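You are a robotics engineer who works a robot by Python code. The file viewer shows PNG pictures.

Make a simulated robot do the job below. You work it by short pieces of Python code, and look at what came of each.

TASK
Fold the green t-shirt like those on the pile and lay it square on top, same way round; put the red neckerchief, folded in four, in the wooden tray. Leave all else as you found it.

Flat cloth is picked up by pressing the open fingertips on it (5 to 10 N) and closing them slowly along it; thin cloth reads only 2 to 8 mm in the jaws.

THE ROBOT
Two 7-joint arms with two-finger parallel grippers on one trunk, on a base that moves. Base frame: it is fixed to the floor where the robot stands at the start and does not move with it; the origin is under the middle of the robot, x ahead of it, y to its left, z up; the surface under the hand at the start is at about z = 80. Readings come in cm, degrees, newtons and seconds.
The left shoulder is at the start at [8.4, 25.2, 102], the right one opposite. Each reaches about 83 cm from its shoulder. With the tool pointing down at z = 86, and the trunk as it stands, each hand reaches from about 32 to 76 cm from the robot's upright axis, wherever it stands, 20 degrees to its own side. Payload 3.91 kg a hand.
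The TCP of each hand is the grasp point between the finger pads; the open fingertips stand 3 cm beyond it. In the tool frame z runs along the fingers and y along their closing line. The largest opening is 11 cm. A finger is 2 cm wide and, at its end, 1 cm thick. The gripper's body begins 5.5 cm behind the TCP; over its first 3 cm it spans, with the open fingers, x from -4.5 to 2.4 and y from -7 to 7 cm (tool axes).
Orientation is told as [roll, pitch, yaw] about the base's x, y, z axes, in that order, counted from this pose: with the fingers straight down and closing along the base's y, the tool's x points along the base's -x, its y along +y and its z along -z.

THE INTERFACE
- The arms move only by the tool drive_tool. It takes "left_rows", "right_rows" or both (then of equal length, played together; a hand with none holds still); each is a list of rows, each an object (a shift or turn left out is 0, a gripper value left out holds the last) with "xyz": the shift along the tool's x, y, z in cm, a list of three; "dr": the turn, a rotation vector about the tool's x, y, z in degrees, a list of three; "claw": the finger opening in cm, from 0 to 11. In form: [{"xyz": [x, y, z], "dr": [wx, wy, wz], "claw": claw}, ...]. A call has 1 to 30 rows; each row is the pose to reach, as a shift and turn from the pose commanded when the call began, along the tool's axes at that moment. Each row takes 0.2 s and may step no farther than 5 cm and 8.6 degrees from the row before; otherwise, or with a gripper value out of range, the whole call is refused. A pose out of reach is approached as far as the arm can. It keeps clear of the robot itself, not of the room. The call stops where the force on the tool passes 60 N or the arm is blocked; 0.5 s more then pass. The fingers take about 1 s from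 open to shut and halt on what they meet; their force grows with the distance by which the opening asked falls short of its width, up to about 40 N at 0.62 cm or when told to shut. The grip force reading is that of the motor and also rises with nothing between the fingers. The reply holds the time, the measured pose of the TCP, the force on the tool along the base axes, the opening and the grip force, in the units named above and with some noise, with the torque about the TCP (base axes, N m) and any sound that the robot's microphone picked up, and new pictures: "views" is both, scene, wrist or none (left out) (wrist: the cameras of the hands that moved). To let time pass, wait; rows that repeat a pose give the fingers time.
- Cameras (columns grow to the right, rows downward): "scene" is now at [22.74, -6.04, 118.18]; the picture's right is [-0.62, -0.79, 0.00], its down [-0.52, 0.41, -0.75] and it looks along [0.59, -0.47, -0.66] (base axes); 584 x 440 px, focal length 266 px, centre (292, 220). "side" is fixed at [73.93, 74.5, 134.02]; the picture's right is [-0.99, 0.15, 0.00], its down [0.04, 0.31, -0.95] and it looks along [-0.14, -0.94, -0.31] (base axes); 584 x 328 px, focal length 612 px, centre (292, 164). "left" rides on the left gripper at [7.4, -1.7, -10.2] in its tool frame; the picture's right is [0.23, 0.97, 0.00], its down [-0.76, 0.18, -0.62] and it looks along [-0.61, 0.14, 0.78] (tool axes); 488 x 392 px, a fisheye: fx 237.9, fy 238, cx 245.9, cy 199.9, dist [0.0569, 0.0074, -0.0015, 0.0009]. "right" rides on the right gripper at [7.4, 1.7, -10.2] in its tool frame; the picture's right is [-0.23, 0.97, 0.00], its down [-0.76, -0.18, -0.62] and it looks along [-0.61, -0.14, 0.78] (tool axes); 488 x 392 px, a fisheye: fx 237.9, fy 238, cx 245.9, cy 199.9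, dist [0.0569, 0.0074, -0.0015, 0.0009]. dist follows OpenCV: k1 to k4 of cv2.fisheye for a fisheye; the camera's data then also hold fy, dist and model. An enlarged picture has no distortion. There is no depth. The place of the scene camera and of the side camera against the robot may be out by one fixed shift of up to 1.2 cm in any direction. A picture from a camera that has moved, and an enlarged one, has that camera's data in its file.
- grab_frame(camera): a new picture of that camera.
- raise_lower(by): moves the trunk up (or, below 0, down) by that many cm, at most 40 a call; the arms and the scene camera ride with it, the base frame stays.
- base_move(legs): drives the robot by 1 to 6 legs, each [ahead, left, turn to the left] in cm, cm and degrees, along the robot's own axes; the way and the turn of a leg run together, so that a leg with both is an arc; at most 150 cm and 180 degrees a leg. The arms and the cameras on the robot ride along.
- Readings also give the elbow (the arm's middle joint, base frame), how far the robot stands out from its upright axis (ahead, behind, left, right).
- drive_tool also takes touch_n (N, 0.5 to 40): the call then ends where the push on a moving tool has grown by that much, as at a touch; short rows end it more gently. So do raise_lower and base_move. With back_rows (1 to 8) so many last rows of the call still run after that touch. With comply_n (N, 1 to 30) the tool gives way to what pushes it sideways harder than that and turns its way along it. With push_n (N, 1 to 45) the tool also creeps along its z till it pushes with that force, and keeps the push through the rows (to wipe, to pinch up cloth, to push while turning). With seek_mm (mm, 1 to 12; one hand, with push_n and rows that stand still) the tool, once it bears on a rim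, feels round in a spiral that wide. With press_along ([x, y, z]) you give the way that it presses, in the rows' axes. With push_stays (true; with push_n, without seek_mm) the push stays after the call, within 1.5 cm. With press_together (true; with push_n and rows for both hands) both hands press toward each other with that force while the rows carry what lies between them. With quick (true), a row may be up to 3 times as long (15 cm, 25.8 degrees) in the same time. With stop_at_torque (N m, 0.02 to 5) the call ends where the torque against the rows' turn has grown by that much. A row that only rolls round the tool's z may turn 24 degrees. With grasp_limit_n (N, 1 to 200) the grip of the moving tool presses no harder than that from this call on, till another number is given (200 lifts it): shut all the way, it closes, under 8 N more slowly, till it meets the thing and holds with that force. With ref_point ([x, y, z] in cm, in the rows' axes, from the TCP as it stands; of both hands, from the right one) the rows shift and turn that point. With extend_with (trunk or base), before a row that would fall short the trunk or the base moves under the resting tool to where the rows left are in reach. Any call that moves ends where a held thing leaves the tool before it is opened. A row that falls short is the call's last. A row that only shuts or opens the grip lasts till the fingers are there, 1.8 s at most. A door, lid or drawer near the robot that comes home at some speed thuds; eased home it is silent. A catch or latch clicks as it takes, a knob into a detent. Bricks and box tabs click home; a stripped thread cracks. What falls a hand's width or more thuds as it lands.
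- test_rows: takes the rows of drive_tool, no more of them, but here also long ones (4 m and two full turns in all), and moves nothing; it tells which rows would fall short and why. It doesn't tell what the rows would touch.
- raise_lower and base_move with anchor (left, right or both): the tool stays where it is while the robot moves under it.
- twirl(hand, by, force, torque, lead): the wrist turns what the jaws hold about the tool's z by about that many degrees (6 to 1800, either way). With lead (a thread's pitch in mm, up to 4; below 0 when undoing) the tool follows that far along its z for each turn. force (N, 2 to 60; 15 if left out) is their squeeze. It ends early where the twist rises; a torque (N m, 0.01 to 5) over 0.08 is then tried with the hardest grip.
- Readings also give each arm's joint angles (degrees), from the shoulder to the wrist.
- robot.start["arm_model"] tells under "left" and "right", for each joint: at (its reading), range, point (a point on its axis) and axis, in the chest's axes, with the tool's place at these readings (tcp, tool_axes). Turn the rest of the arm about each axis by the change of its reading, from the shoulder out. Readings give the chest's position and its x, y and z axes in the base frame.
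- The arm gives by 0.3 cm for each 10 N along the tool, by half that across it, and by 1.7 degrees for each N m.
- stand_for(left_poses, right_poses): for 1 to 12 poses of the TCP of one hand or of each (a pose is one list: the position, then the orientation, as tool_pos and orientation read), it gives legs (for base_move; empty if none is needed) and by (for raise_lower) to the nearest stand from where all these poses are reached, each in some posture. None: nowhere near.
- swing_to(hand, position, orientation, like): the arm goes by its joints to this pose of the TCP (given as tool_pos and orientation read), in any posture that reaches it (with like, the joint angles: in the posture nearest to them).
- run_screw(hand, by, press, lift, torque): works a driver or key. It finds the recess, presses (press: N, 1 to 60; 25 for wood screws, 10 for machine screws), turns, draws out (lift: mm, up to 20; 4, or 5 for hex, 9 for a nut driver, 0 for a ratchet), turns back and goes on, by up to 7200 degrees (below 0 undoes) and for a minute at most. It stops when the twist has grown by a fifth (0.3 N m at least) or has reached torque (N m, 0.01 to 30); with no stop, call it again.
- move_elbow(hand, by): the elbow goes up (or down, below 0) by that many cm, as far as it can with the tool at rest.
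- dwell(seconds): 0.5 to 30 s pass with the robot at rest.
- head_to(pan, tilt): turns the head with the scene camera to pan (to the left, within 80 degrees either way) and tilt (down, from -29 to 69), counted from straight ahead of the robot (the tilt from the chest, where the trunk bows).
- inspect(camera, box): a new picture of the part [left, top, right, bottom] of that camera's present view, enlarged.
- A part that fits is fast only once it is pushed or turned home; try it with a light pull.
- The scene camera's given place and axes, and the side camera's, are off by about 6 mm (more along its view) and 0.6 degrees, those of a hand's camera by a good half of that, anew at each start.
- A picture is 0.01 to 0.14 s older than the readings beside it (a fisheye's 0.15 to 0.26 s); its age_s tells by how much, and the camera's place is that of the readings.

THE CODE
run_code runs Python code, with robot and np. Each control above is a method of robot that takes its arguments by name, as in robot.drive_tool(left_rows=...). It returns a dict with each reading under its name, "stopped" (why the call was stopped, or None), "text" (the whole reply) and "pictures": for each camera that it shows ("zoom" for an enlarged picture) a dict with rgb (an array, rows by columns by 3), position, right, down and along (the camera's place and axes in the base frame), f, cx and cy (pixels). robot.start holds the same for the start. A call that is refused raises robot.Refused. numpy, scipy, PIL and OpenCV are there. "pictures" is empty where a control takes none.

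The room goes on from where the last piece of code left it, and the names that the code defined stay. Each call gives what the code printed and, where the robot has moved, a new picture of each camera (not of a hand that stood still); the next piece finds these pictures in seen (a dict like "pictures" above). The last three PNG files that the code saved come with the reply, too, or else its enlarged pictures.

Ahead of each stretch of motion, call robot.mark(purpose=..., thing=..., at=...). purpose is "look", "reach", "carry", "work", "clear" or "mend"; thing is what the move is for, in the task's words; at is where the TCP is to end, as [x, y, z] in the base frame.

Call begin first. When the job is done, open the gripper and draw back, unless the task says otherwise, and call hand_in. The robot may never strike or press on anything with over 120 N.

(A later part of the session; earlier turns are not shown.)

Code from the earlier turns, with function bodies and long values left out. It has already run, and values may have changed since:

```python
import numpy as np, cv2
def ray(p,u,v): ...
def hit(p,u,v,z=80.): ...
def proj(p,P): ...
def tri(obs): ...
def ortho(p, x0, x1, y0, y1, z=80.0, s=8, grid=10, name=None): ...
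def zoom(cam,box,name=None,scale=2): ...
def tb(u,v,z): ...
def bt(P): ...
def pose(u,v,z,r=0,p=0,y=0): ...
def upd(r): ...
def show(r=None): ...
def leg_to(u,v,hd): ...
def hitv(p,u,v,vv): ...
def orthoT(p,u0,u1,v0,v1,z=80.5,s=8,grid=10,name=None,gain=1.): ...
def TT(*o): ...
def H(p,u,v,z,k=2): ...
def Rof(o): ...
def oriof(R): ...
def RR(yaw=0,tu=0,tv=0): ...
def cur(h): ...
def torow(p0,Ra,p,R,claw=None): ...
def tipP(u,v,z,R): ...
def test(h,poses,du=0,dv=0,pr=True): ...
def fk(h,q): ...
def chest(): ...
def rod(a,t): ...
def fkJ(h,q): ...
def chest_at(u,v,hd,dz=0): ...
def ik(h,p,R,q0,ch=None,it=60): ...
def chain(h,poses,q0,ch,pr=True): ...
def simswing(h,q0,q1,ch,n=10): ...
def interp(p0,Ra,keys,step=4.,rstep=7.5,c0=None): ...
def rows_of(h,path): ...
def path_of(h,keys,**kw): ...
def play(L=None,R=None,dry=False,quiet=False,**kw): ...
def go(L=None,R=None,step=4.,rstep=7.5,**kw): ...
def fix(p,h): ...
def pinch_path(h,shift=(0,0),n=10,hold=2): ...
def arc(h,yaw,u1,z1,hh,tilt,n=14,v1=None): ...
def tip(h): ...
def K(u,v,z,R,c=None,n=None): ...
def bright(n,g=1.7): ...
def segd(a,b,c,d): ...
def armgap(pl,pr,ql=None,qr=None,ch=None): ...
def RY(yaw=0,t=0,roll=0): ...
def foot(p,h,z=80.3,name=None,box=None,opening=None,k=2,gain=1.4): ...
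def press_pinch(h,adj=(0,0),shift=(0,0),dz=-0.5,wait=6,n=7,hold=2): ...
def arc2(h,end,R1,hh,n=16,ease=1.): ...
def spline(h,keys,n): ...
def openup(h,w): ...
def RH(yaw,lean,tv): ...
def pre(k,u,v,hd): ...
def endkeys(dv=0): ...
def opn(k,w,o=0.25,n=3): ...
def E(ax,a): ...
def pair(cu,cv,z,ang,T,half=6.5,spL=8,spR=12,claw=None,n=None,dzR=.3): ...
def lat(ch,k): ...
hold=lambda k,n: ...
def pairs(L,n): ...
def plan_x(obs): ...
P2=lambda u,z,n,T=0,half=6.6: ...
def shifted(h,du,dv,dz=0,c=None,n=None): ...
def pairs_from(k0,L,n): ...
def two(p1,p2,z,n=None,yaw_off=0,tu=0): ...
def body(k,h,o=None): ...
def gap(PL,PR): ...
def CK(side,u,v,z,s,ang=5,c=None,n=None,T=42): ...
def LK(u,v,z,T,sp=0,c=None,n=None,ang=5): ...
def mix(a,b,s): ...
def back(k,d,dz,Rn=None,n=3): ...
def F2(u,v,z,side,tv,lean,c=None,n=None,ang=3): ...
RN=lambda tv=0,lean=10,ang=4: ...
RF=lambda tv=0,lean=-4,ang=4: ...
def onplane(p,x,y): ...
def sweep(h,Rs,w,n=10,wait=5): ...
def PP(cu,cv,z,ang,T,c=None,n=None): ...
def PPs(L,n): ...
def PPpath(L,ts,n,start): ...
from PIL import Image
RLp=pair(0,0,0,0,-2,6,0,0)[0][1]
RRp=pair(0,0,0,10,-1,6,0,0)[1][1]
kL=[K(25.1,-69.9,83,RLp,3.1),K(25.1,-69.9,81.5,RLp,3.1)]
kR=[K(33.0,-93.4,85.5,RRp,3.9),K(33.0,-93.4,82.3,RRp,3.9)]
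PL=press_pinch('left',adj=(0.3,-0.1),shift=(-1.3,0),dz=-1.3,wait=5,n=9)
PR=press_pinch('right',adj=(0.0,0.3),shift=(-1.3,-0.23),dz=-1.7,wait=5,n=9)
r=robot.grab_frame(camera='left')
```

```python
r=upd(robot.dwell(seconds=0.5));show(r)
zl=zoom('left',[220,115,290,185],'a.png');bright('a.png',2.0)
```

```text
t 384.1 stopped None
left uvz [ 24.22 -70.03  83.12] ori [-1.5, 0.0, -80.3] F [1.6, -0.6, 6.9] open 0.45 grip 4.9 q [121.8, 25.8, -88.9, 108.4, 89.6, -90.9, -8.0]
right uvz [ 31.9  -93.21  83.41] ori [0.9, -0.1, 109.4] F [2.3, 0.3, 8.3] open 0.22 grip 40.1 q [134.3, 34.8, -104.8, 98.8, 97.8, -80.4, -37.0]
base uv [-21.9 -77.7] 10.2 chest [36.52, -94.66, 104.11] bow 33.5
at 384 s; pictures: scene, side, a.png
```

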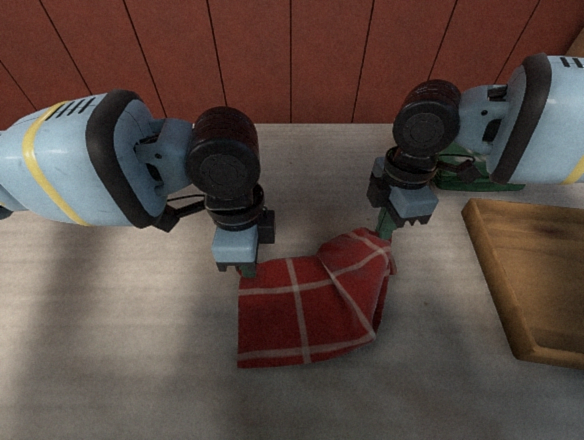

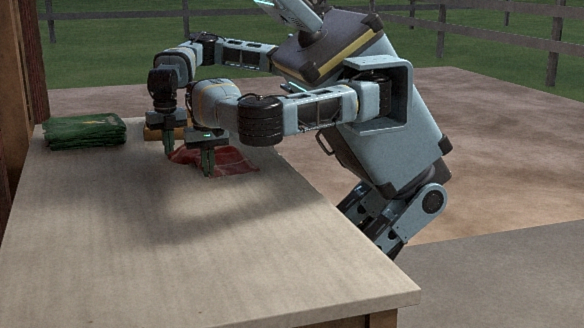

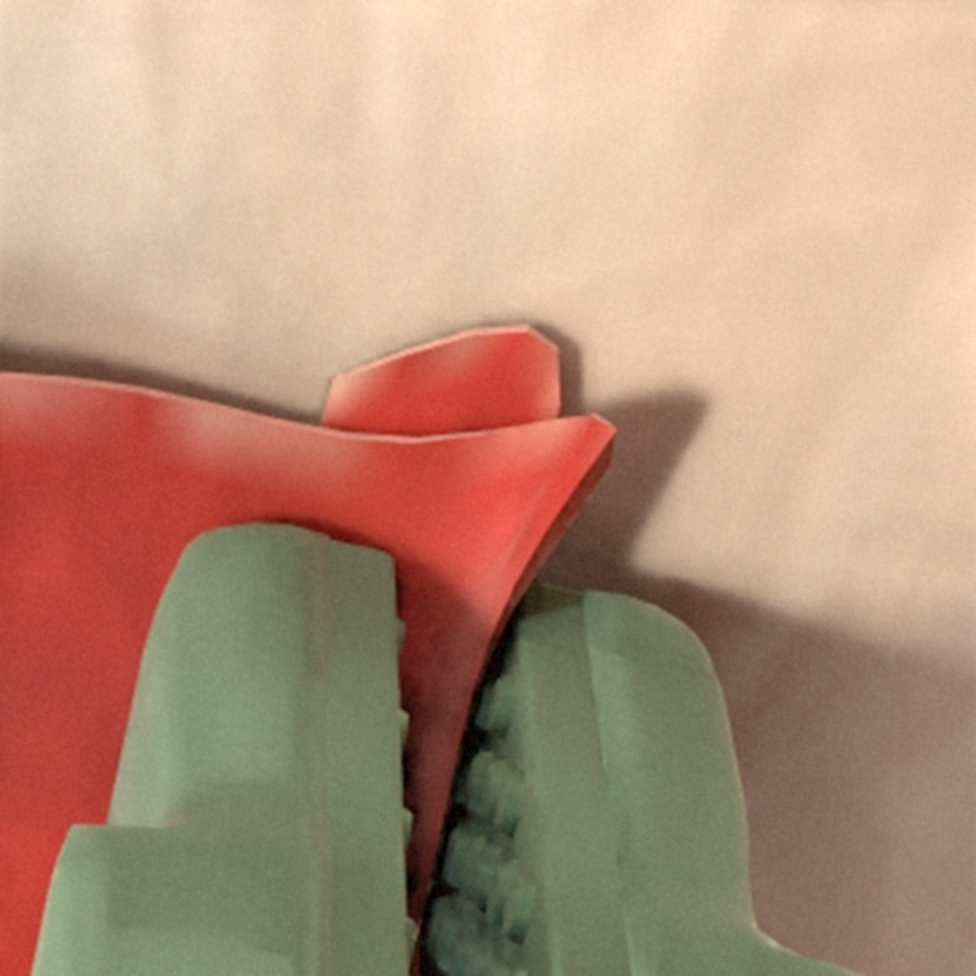

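```python
print([None if p[2] is None else round(p[2],3) for p in PL])
r=upd(robot.drive_tool(left_rows=[{'claw':0},{'claw':0}]));show(r)
zl=zoom('left',[220,115,290,185],'a.png');bright('a.png',2.0)
zoom('side',[203,162,233,182],'c.png');bright('c.png',2.2)
```

```text
[None, None, None, None, None, 2.916, 2.551, 2.187, 1.822, 1.458, 1.093, 0.729, 0.364, 0, 0, 0]
t 384.6 stopped None
left uvz [ 24.22 -70.02  83.12] ori [-1.5, 0.0, -80.3] F [1.4, -0.6, 6.9] open 0.45 grip 4.4 q [121.8, 25.8, -88.9, 108.4, 89.6, -90.9, -8.0]
right uvz [ 31.9  -93.21  83.41] ori [0.9, -0.1, 109.4] F [2.3, 0.6, 8.2] open 0.22 grip 39.7 q [134.3, 34.8, -104.8, 98.8, 97.8, -80.4, -37.0]
base uv [-21.9 -77.7] 10.2 chest [36.52, -94.66, 104.11] bow 33.5
at 385 s; pictures: scene, side, a.png, c.png
```

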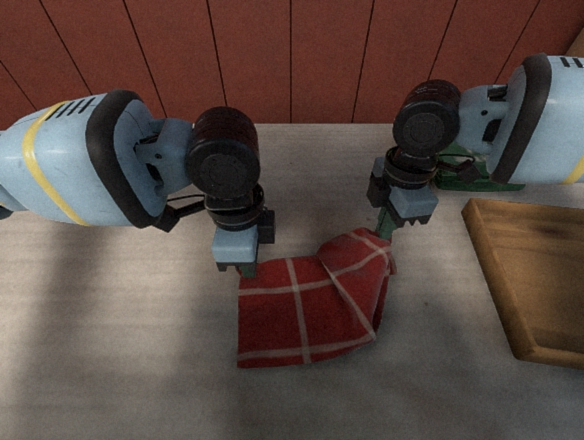

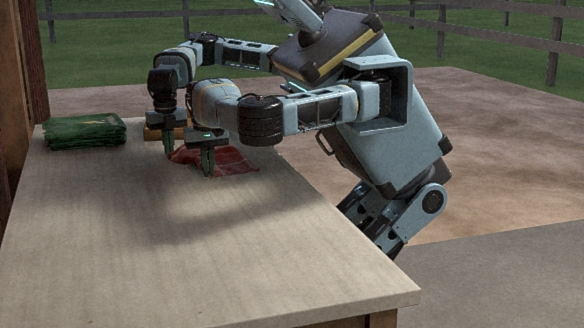

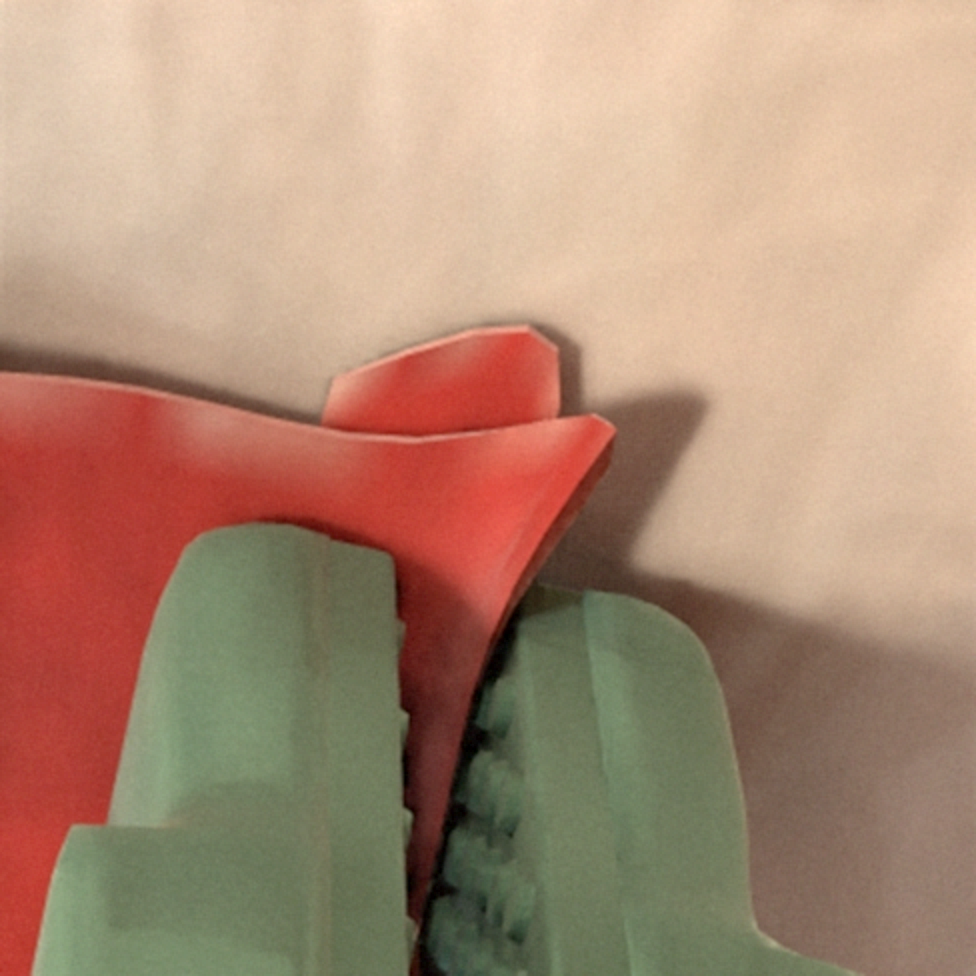

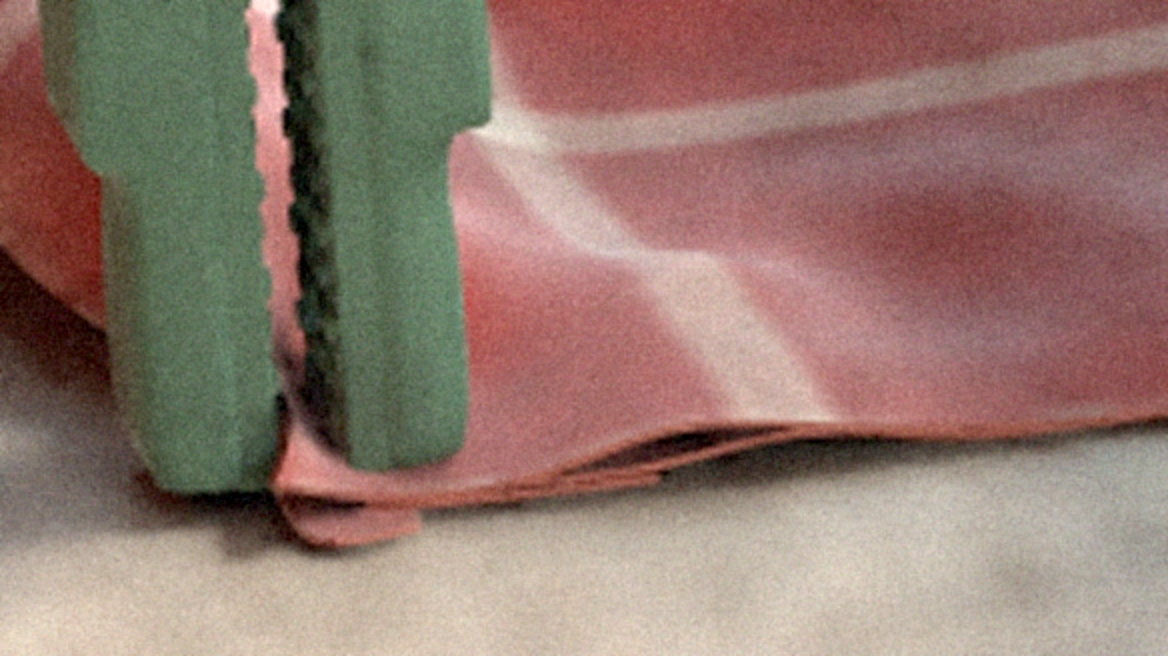

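```python
tl,tr=tip('left'),tip('right');RL=cur('left')[1];Rr=cur('right')[1]
RLq=pair(0,0,0,0,0,6,0,0)[0][1]; RRq=pair(0,0,0,5,0,6,0,0)[1][1]
kL=[K(tl[0],tl[1],81.5,RL),K(tl[0]-.5,tl[1],85,RLq)]
kR=[K(tr[0],tr[1],81.8,Rr),K(tr[0]-1.5,tr[1]-.5,85.3,RRq)]
PL=spline('left',kL,5);PR=spline('right',kR,5)
robot.mark(purpose='mend',thing='red neckerchief',at=[float(x) for x in PL[-1][0]])
play(PL,PR)
zl=zoom('left',[170,90,330,220],'a.png');bright('a.png',1.7)
zr=zoom('right',[190,90,350,220],'b.png');bright('b.png',1.8)
zoom('side',[160,130,260,187],'c.png');bright('c.png',2)
```

```text
t 386.0 stopped None
left uvz [ 23.63 -70.03  87.69] ori [-0.5, 0.0, -80.3] F [-0.3, 0.0, -0.1] open 0.22 grip 40.2 q [125.6, 25.9, -85.2, 110.1, 93.7, -94.7, -6.2]
right uvz [ 30.24 -93.83  88.01] ori [0.2, 0.1, 104.9] F [0.1, 0.0, -0.2] open 0.22 grip 39.9 q [138.6, 37.6, -101.9, 103.4, 100.6, -84.7, -30.6]
base uv [-21.9 -77.7] 10.2 chest [36.57, -94.66, 104.1] bow 33.5
TEXT ["left joints allow a turn about the tool's z of: [160.0, -180.0]", "right joints allow a turn about the tool's z of: [220.0, -140.0]"]
at 386 s; pictures: scene, right, left, side, a.png, b.png, c.png
```

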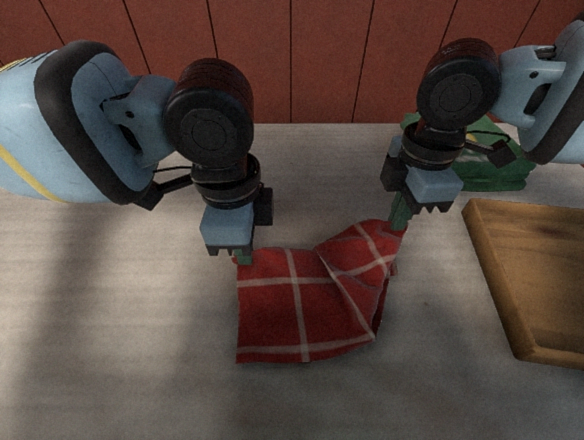

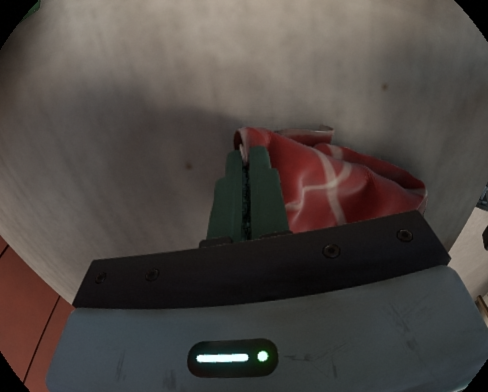

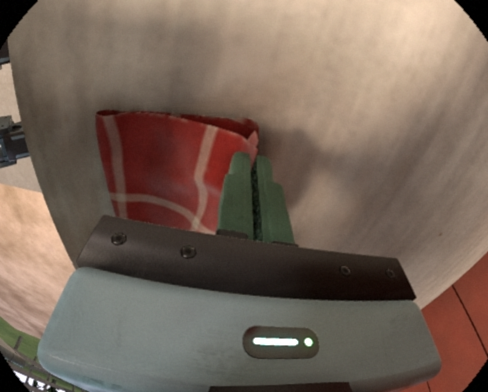

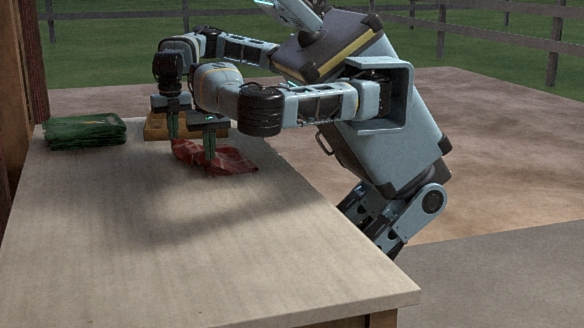

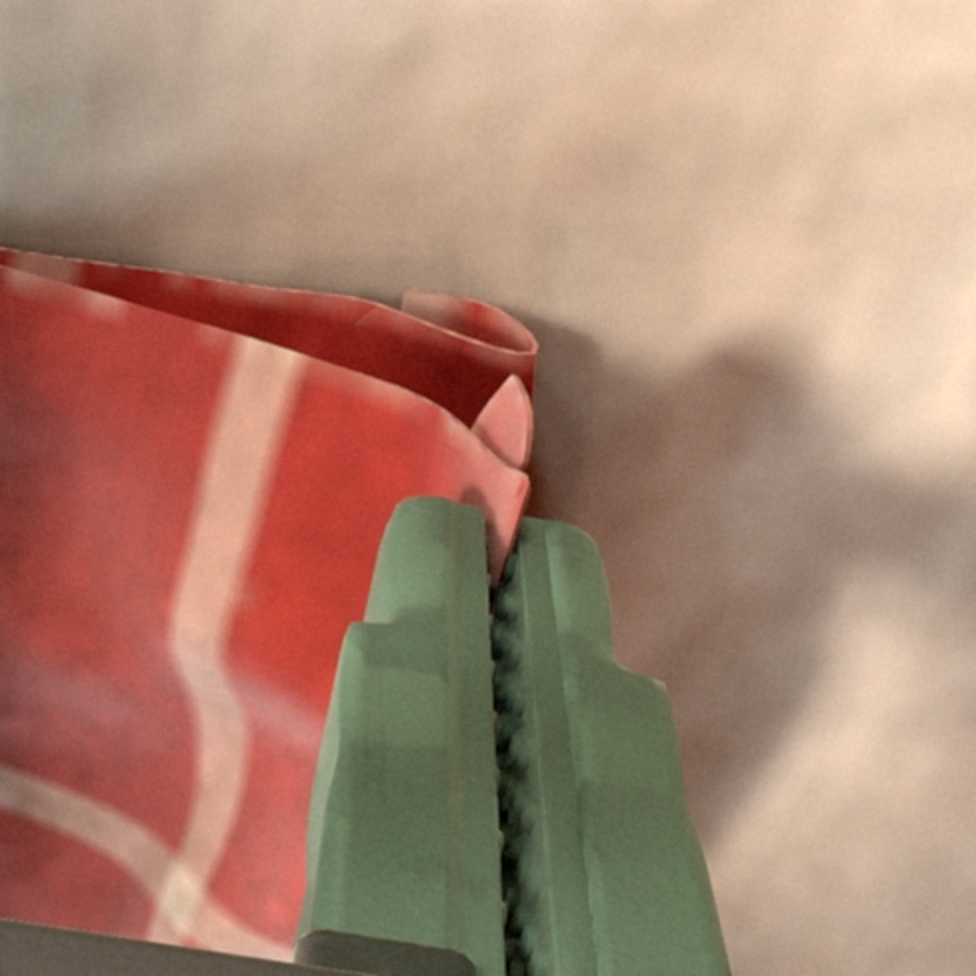

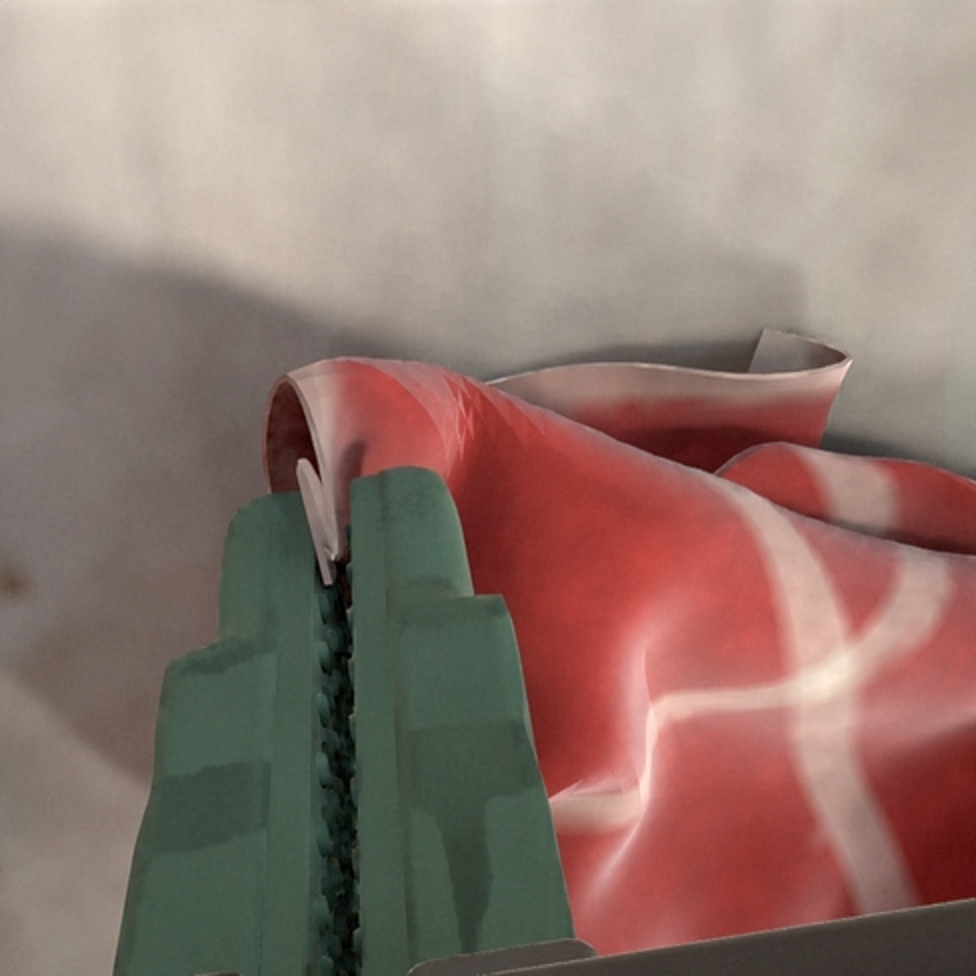

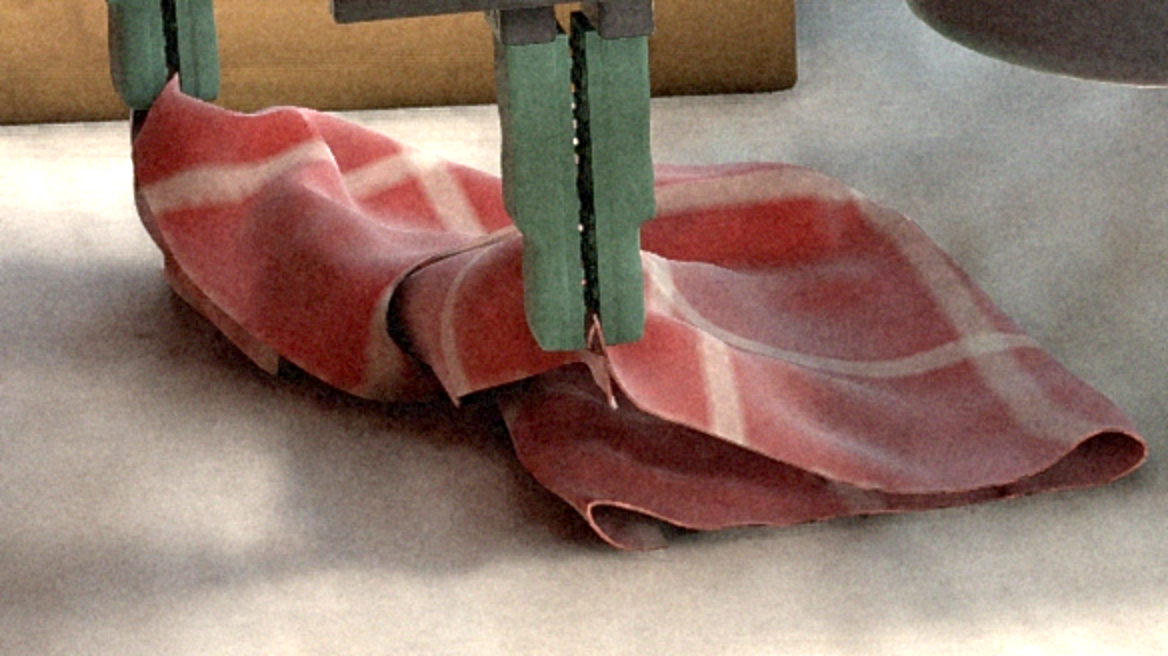

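```python
def SB(ul,vl,ur,vr,z,T,sp=0,c=None):
    "side by side hands at own tips"
    ang=np.degrees(np.arctan2(ur-ul,vl-vr))
    a,b=pair(0,0,0,ang*0.5,T,6,sp,sp)
    return K(ul,vl,z,a[1],c),K(ur,vr,z+.3,b[1],c)
ks=[SB(21,-68,25,-93.3,92,4),SB(17,-65,18.5,-93,102,10),SB(17,-63,17,-92.8,112,16),SB(19,-62.3,19,-92.7,119.5,20)]
PL=spline('left',[k[0] for k in ks],18);PR=spline('right',[k[1] for k in ks],18)
r=play(PL,PR,dry=True)
if 'every row' in r['text']:
    robot.mark(purpose='mend',thing='red neckerchief',at=[float(x) for x in PL[-1][0]])
    play(PL,PR)
    zoom('side',[140,20,330,190],'c.png');bright('c.png',1.7)
```

```text
18 rows: left hand would fall short: row 11, 12, 13, 14, 15, 16, 17, 18 (row 11: the arm would meet the robot's body; short by 1.9 cm and 1.0 degrees; the last pose is in reach with the trunk moved by 15.0 cm; with extend_with the robot looks for a place from which the rows are in reach)
right hand would fall short: row 12, 13, 14, 15, 16, 17, 18 (row 12: the arm would meet the robot's body; short by 2.4 cm and 1.0 degrees; the last pose is in reach with the trunk moved by 15.0 cm; with extend_with the robot looks for a place from which the rows are in reach)
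at 386 s; pictures: scene, side
```

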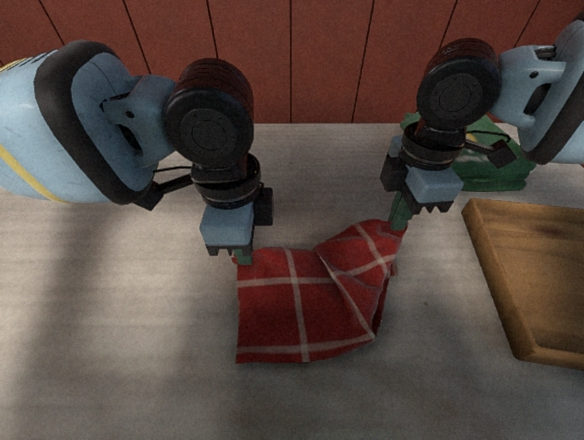

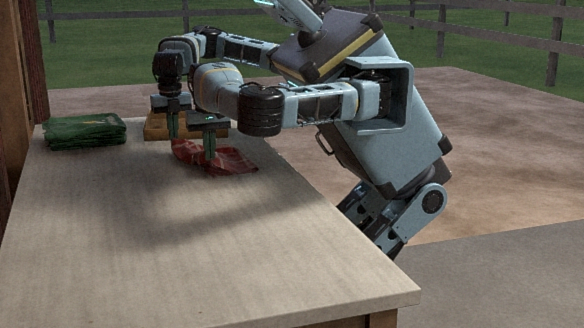

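```python
ok=None
for (u1,u2,u3,T1,T2,T3) in [(22,24,26,12,24,32),(23,26,29,12,24,32),(24,28,32,12,22,30),(25,30,35,12,22,30)]:
    ks=[SB(22,-68,26,-93.3,92,4),SB(u1,-65,u1+1,-93,102,T1),SB(u2,-63,u2,-92.8,112,T2),SB(u3,-62.3,u3,-92.7,119.5,T3)]
    PL=spline('left',[k[0] for k in ks],18);PR=spline('right',[k[1] for k in ks],18)
    r=play(PL,PR,dry=True)
    if 'every row' in r['text']: ok=(u1,u2,u3);break
print(ok)
if ok:
    robot.mark(purpose='mend',thing='red neckerchief',at=[float(x) for x in PL[-1][0]])
    play(PL,PR)
    zoom('side',[100,20,290,190],'c.png');bright('c.png',1.7)
```

```text
18 rows: left hand would fall short: row 12, 13, 14, 15, 16, 17, 18 (row 12: the arm would meet the robot's body; short by 0.7 cm and 1.0 degrees; the last pose is in reach with the trunk moved by 10.0 cm; with extend_with the robot looks for a place from which the rows are in reach)
right hand would fall short: row 13, 14, 15, 16, 17, 18 (row 13: the arm would meet the robot's body; short by 1.9 cm and 2.0 degrees; another posture of the arm reaches the last pose; with extend_with the robot looks for a place from which the rows are in reach)
18 rows: left hand would fall short: row 13, 14, 15, 16, 17, 18 (row 13: the arm would meet the robot's body; short by 0.9 cm and 1.0 degrees; another posture of the arm reaches the last pose; with extend_with the robot looks for a place from which the rows are in reach)
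right hand would fall short: row 14, 15, 16, 17, 18 (row 14: the arm would meet the robot's body; short by 2.2 cm and 3.0 degrees; another posture of the arm reaches the last pose; with extend_with the robot looks for a place from which the rows are in reach)
18 rows: every row is in reach
(24, 28, 32)
t 390.2 stopped None
left uvz [ 30.46 -62.39 122.11] ori [30.1, 0.4, -80.2] F [-0.7, 1.0, -0.5] open 0.22 grip 40.2 q [159.1, 27.6, -73.4, 86.6, 93.3, -109.0, -30.4]
right uvz [ 30.43 -92.81 122.34] ori [-30.2, -0.1, 99.7] F [0.0, -0.2, -0.4] open 0.22 grip 39.9 q [164.8, 30.8, -81.3, 87.8, 98.6, -104.4, -30.7]
base uv [-21.9 -77.7] 10.2 chest [36.57, -94.64, 104.0] bow 33.5
TEXT ["left joints allow a turn about the tool's z of: [140.0, -200.0]", "right joints allow a turn about the tool's z of: [200.0, -140.0]"]
at 391 s; pictures: scene, right, left, side, c.png
```

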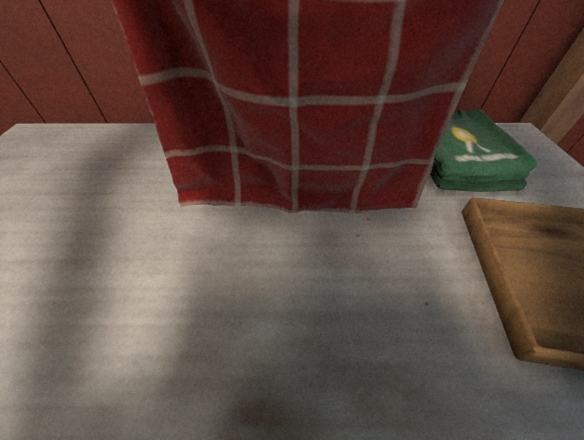

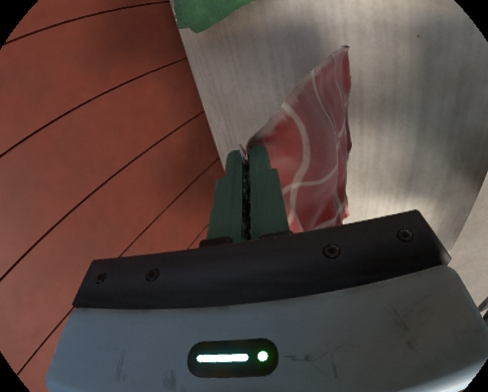

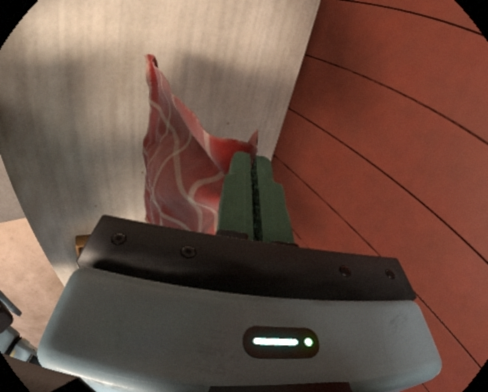

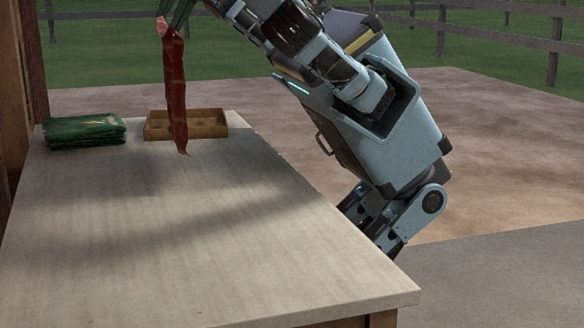

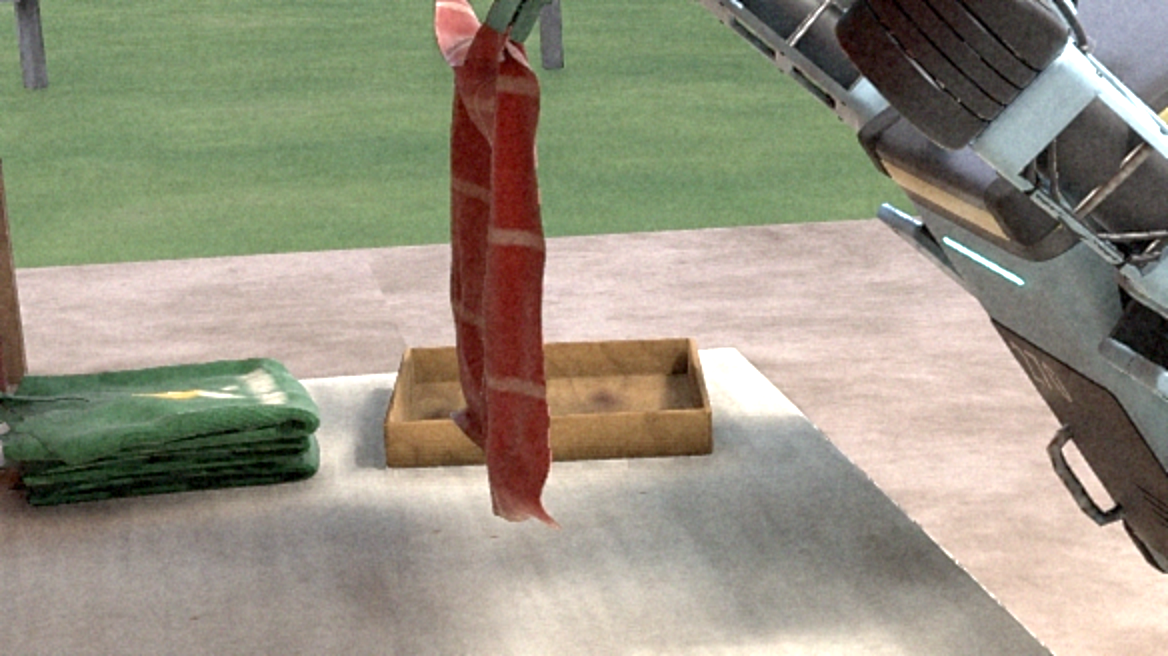

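```python
zsc=zoom('scene',[140,100,460,240],'a.png');bright('a.png',2.0)
zl=zoom('left',[120,30,300,210]);zr=zoom('right',[200,30,380,210])
im=np.hstack([zl['rgb'],zr['rgb']]).astype(float);Image.fromarray(np.clip(im*1.6,0,255).astype(np.uint8)).resize((1464,732),Image.LANCZOS).save('b.png')
zs=zoom('side',[130,0,220,60],'c.png');bright('c.png',1.6)
sc=robot.grab_frame(camera='scene')['pictures']['scene'];sd=robot.grab_frame(camera='side')['pictures']['side']
pl=fix(robot.grab_frame(camera='left')['pictures']['left'],'left'); pr=fix(robot.grab_frame(camera='right')['pictures']['right'],'right')
print('A',TT((sc,2*179,2*206),(sd,2*189,2*156)),TT((sc,2*179,2*206),(pl,2*147,2*55)))
print('B',TT((sc,2*417,2*207),(pr,2*348,2*46)))
```

```text
A (array([ 30.1, -60. ,  90. ]), [0.08, 0.08]) (array([ 30.3, -60. ,  89.9]), [0.1, 0.1])
B (array([ 30.5, -95.9,  89.6]), [0.35, 0.35])
at 392 s; pictures: a.png, b.png, c.png
```

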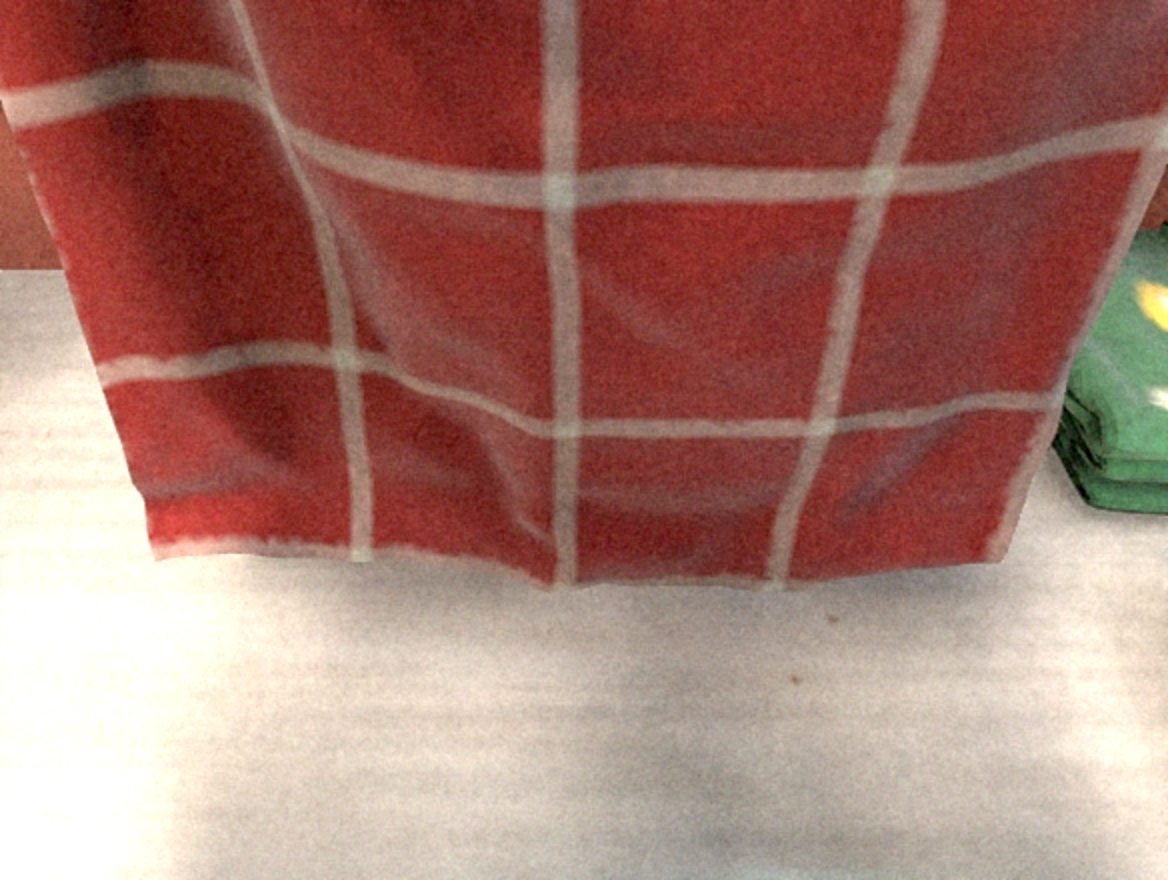

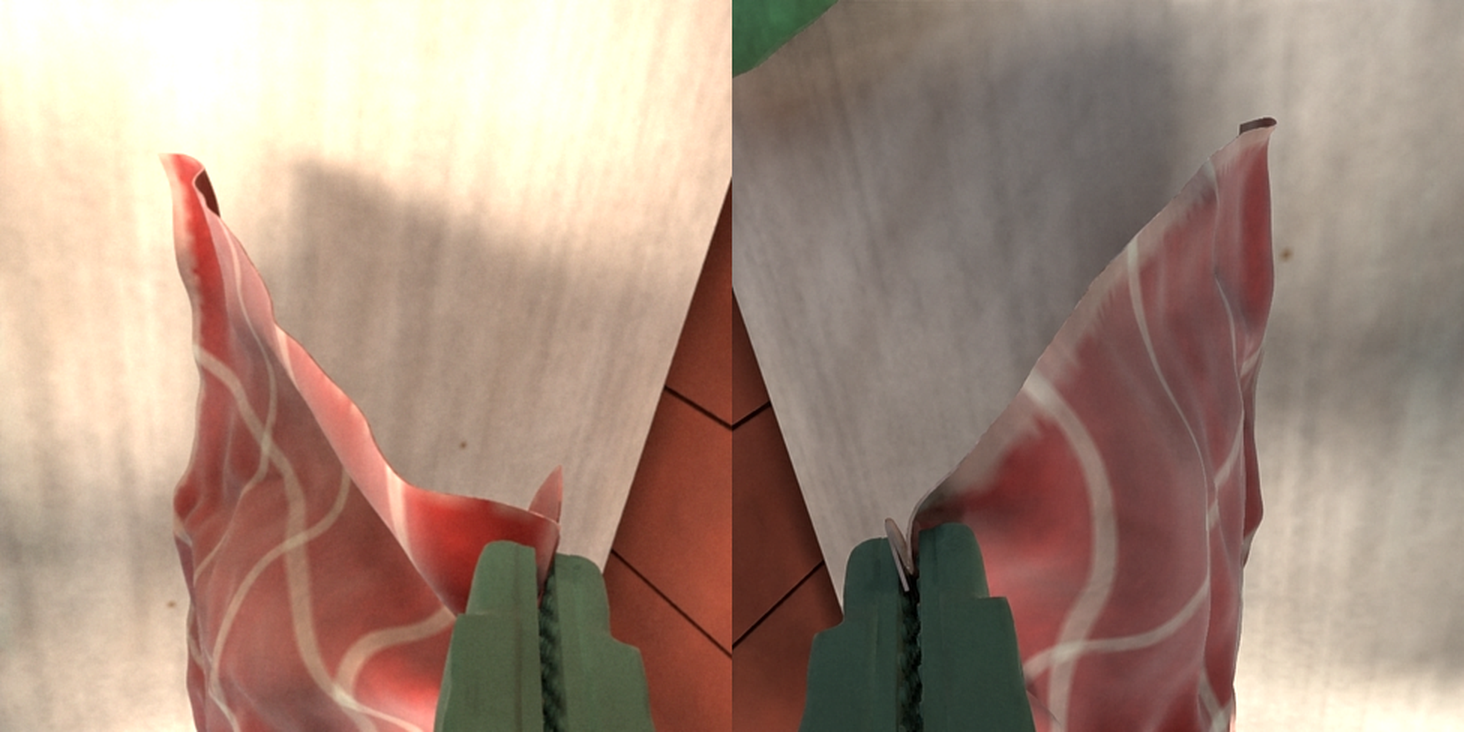

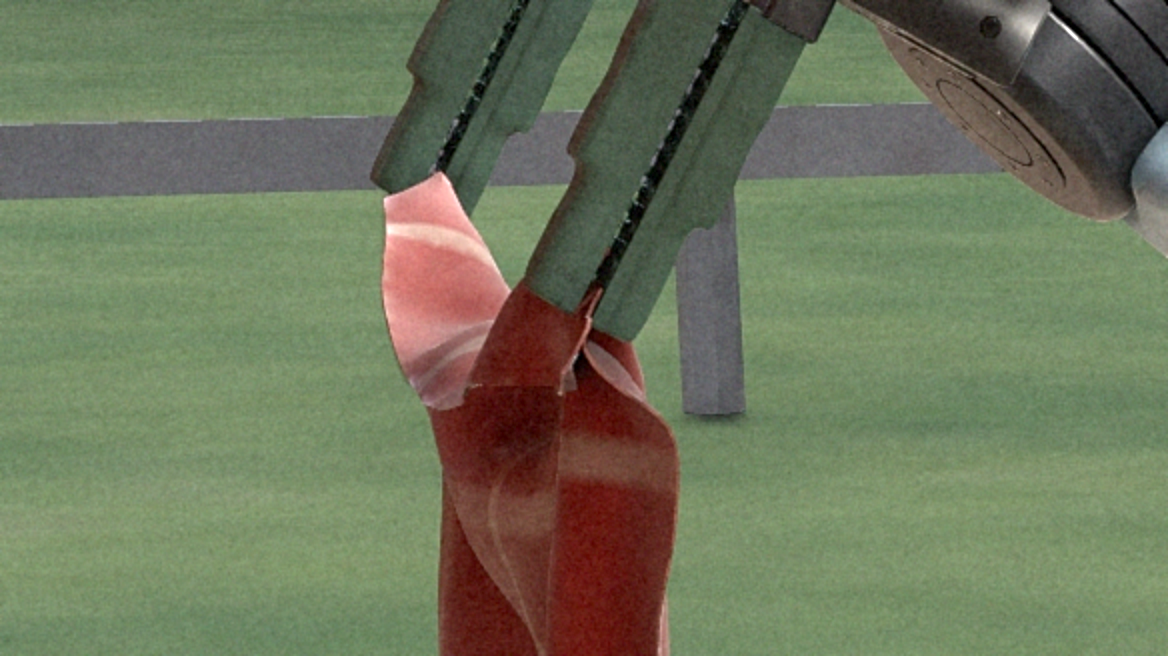

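```python
zr=zoom('right',[310,30,370,110],'b.png');bright('b.png',1.9)
zs=zoom('side',[155,122,205,162],'c.png');bright('c.png',1.9)
zsc=zoom('scene',[330,150,440,230],'a.png');bright('a.png',2.0)
```

```text
at 392 s; pictures: b.png, c.png, a.png
```

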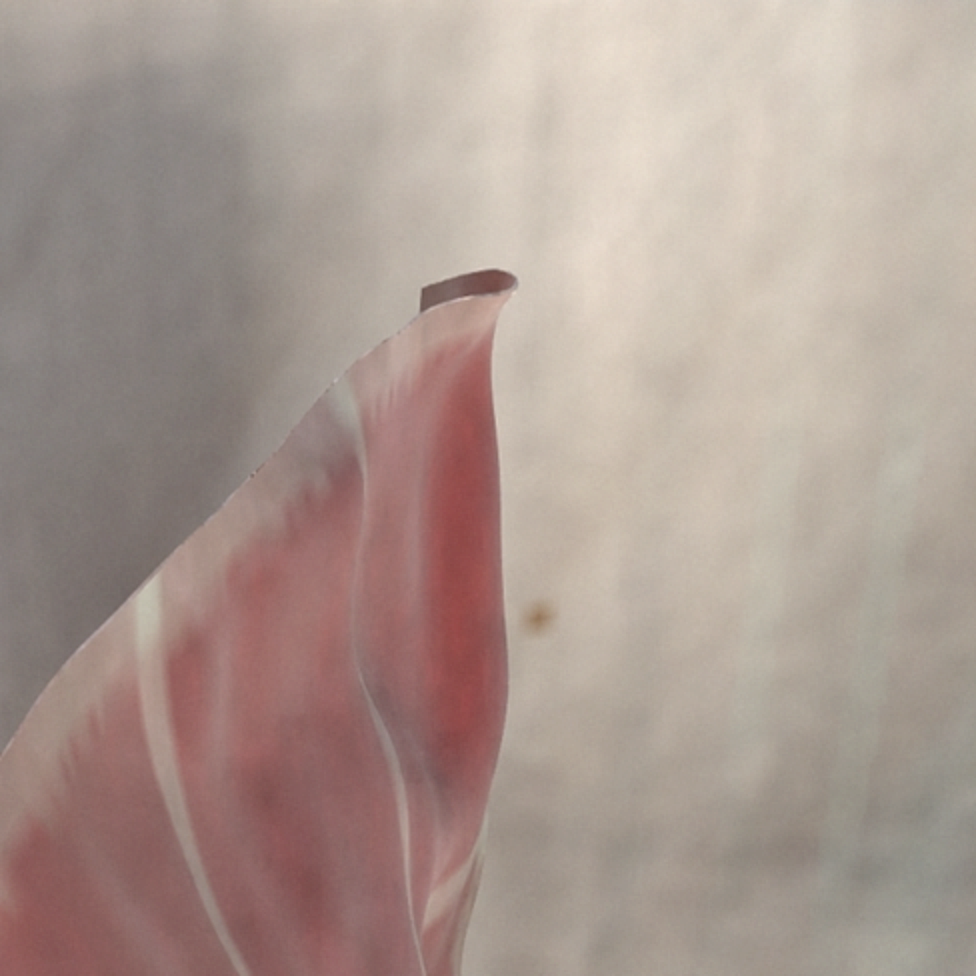

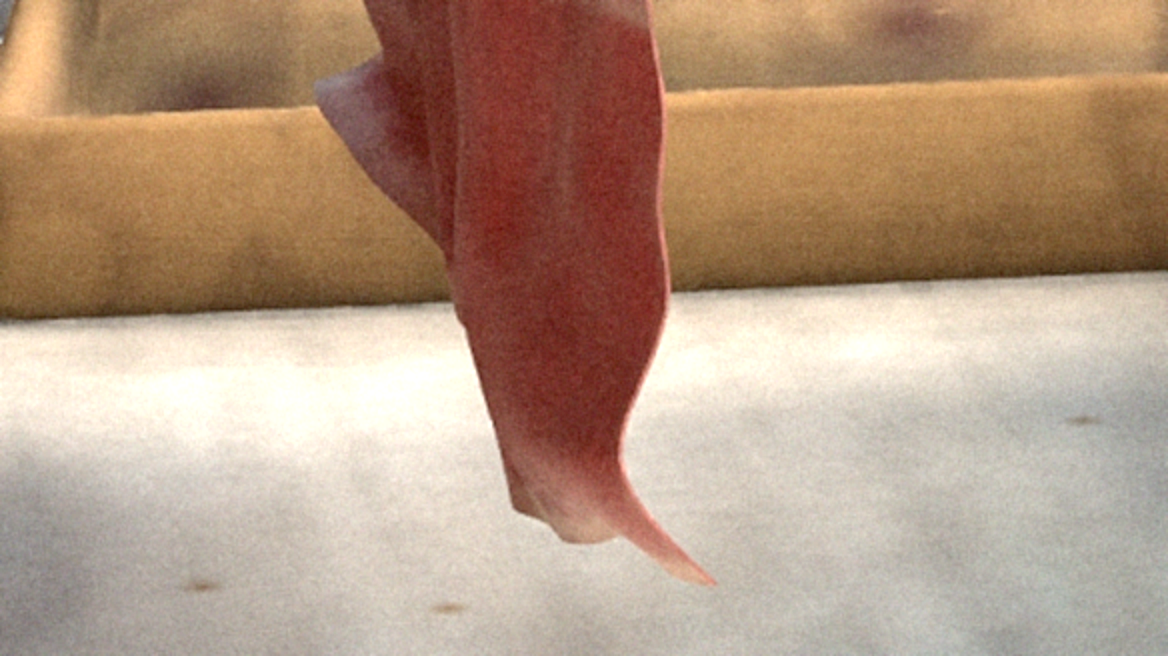

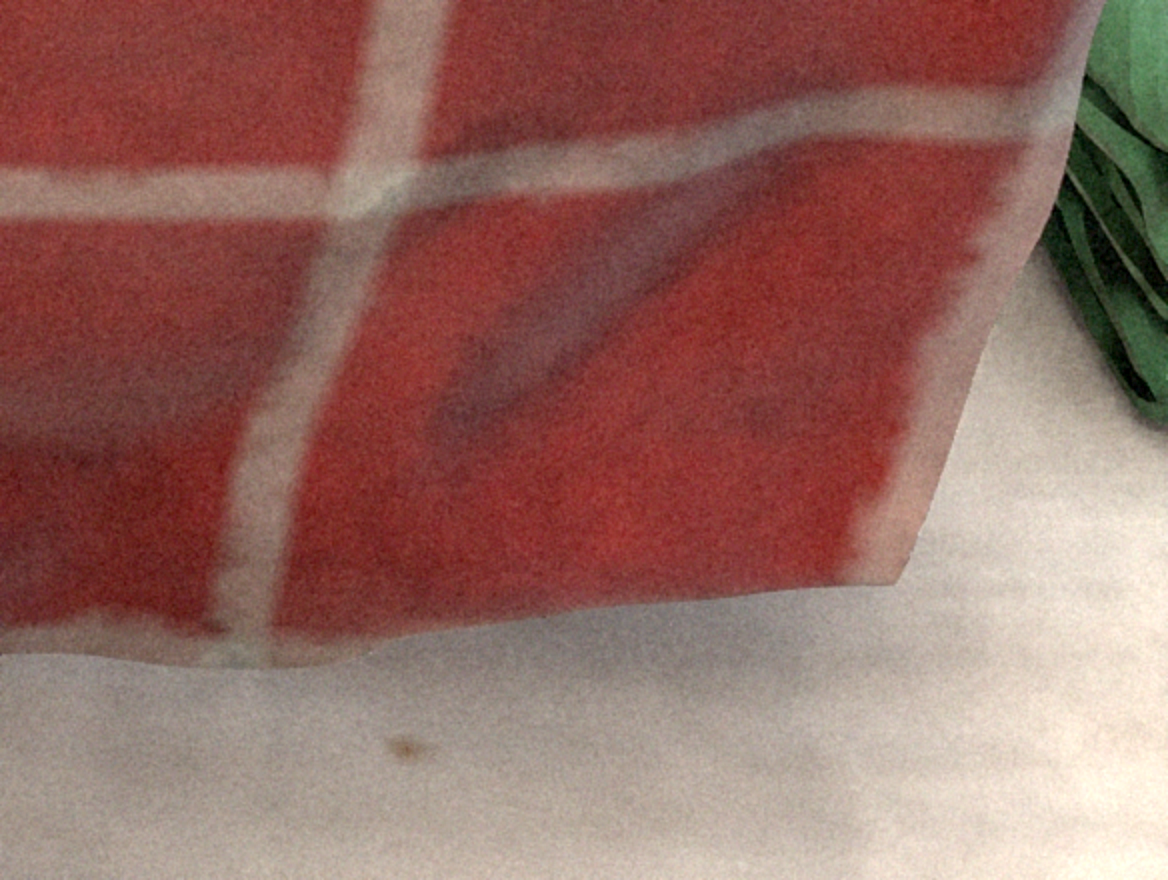

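```python
from scipy.interpolate import PchipInterpolator as PC
def SBpath(rows,ts,n):
    "rows: (u,cv,half,z,T)"
    S=PC(ts,np.array(rows,float));ks=[]
    for t in np.linspace(0,ts[-1],n+1)[1:]:
        u,cv,hf,z,T=S(t);ks.append(SB(u,cv+hf,u,cv-hf,z,T))
    return [k[0] for k in ks],[k[1] for k in ks]
tl,tr=tip('left'),tip('right');print(tl,tr)
rows=[(tl[0],(tl[1]+tr[1])/2,(tl[1]-tr[1])/2,tl[2],30),(30.3,-73,15.6,116,26),(29.5,-71.5,15.75,113.2,23),(30.8,-71.5,15.75,111.6,22),(34.3,-71.5,15.75,109.8,22),(37.8,-71.5,15.75,107,22),(41.8,-71.5,15.75,103,22),(45.8,-71.5,15.75,99,22),(49.2,-71.5,15.75,95.6,22)]
ts=[0,4,8,10,13,16,19,22,25]
PL,PR=SBpath(rows,ts,25)
r=play(PL,PR,dry=True)
if 'every row' in r['text']:
    robot.mark(purpose='work',thing='red neckerchief',at=[float(x) for x in PL[-1][0]])
    play(PL,PR)
    zsc=zoom('scene',[150,150,420,300],'a.png');bright('a.png',2.0)
    zoom('side',[110,100,230,190],'c.png');bright('c.png',1.7)
```

```text
[ 31.96717061 -62.37391858 119.51460899] [ 31.93596632 -92.80899665 119.74717954]
25 rows: every row is in reach
t 397.9 stopped None
left uvz [ 48.09 -55.89  98.32] ori [22.1, 0.0, -80.3] F [-0.3, 0.8, -0.1] open 0.22 grip 39.8 q [134.2, 28.4, -83.9, 69.0, 80.2, -86.4, -50.2]
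right uvz [ 48.04 -87.21  98.7 ] ori [-22.0, 0.2, 99.6] F [-0.5, 0.0, -0.2] open 0.22 grip 40.2 q [139.6, 15.3, -93.2, 63.2, 86.3, -83.1, -41.1]
base uv [-21.9 -77.7] 10.2 chest [36.56, -94.65, 104.09] bow 33.5
TEXT ["left joints allow a turn about the tool's z of: [120.0, -220.0]", "right joints allow a turn about the tool's z of: [210.0, -130.0]"]
at 399 s; pictures: scene, right, left, side, a.png, c.png
```

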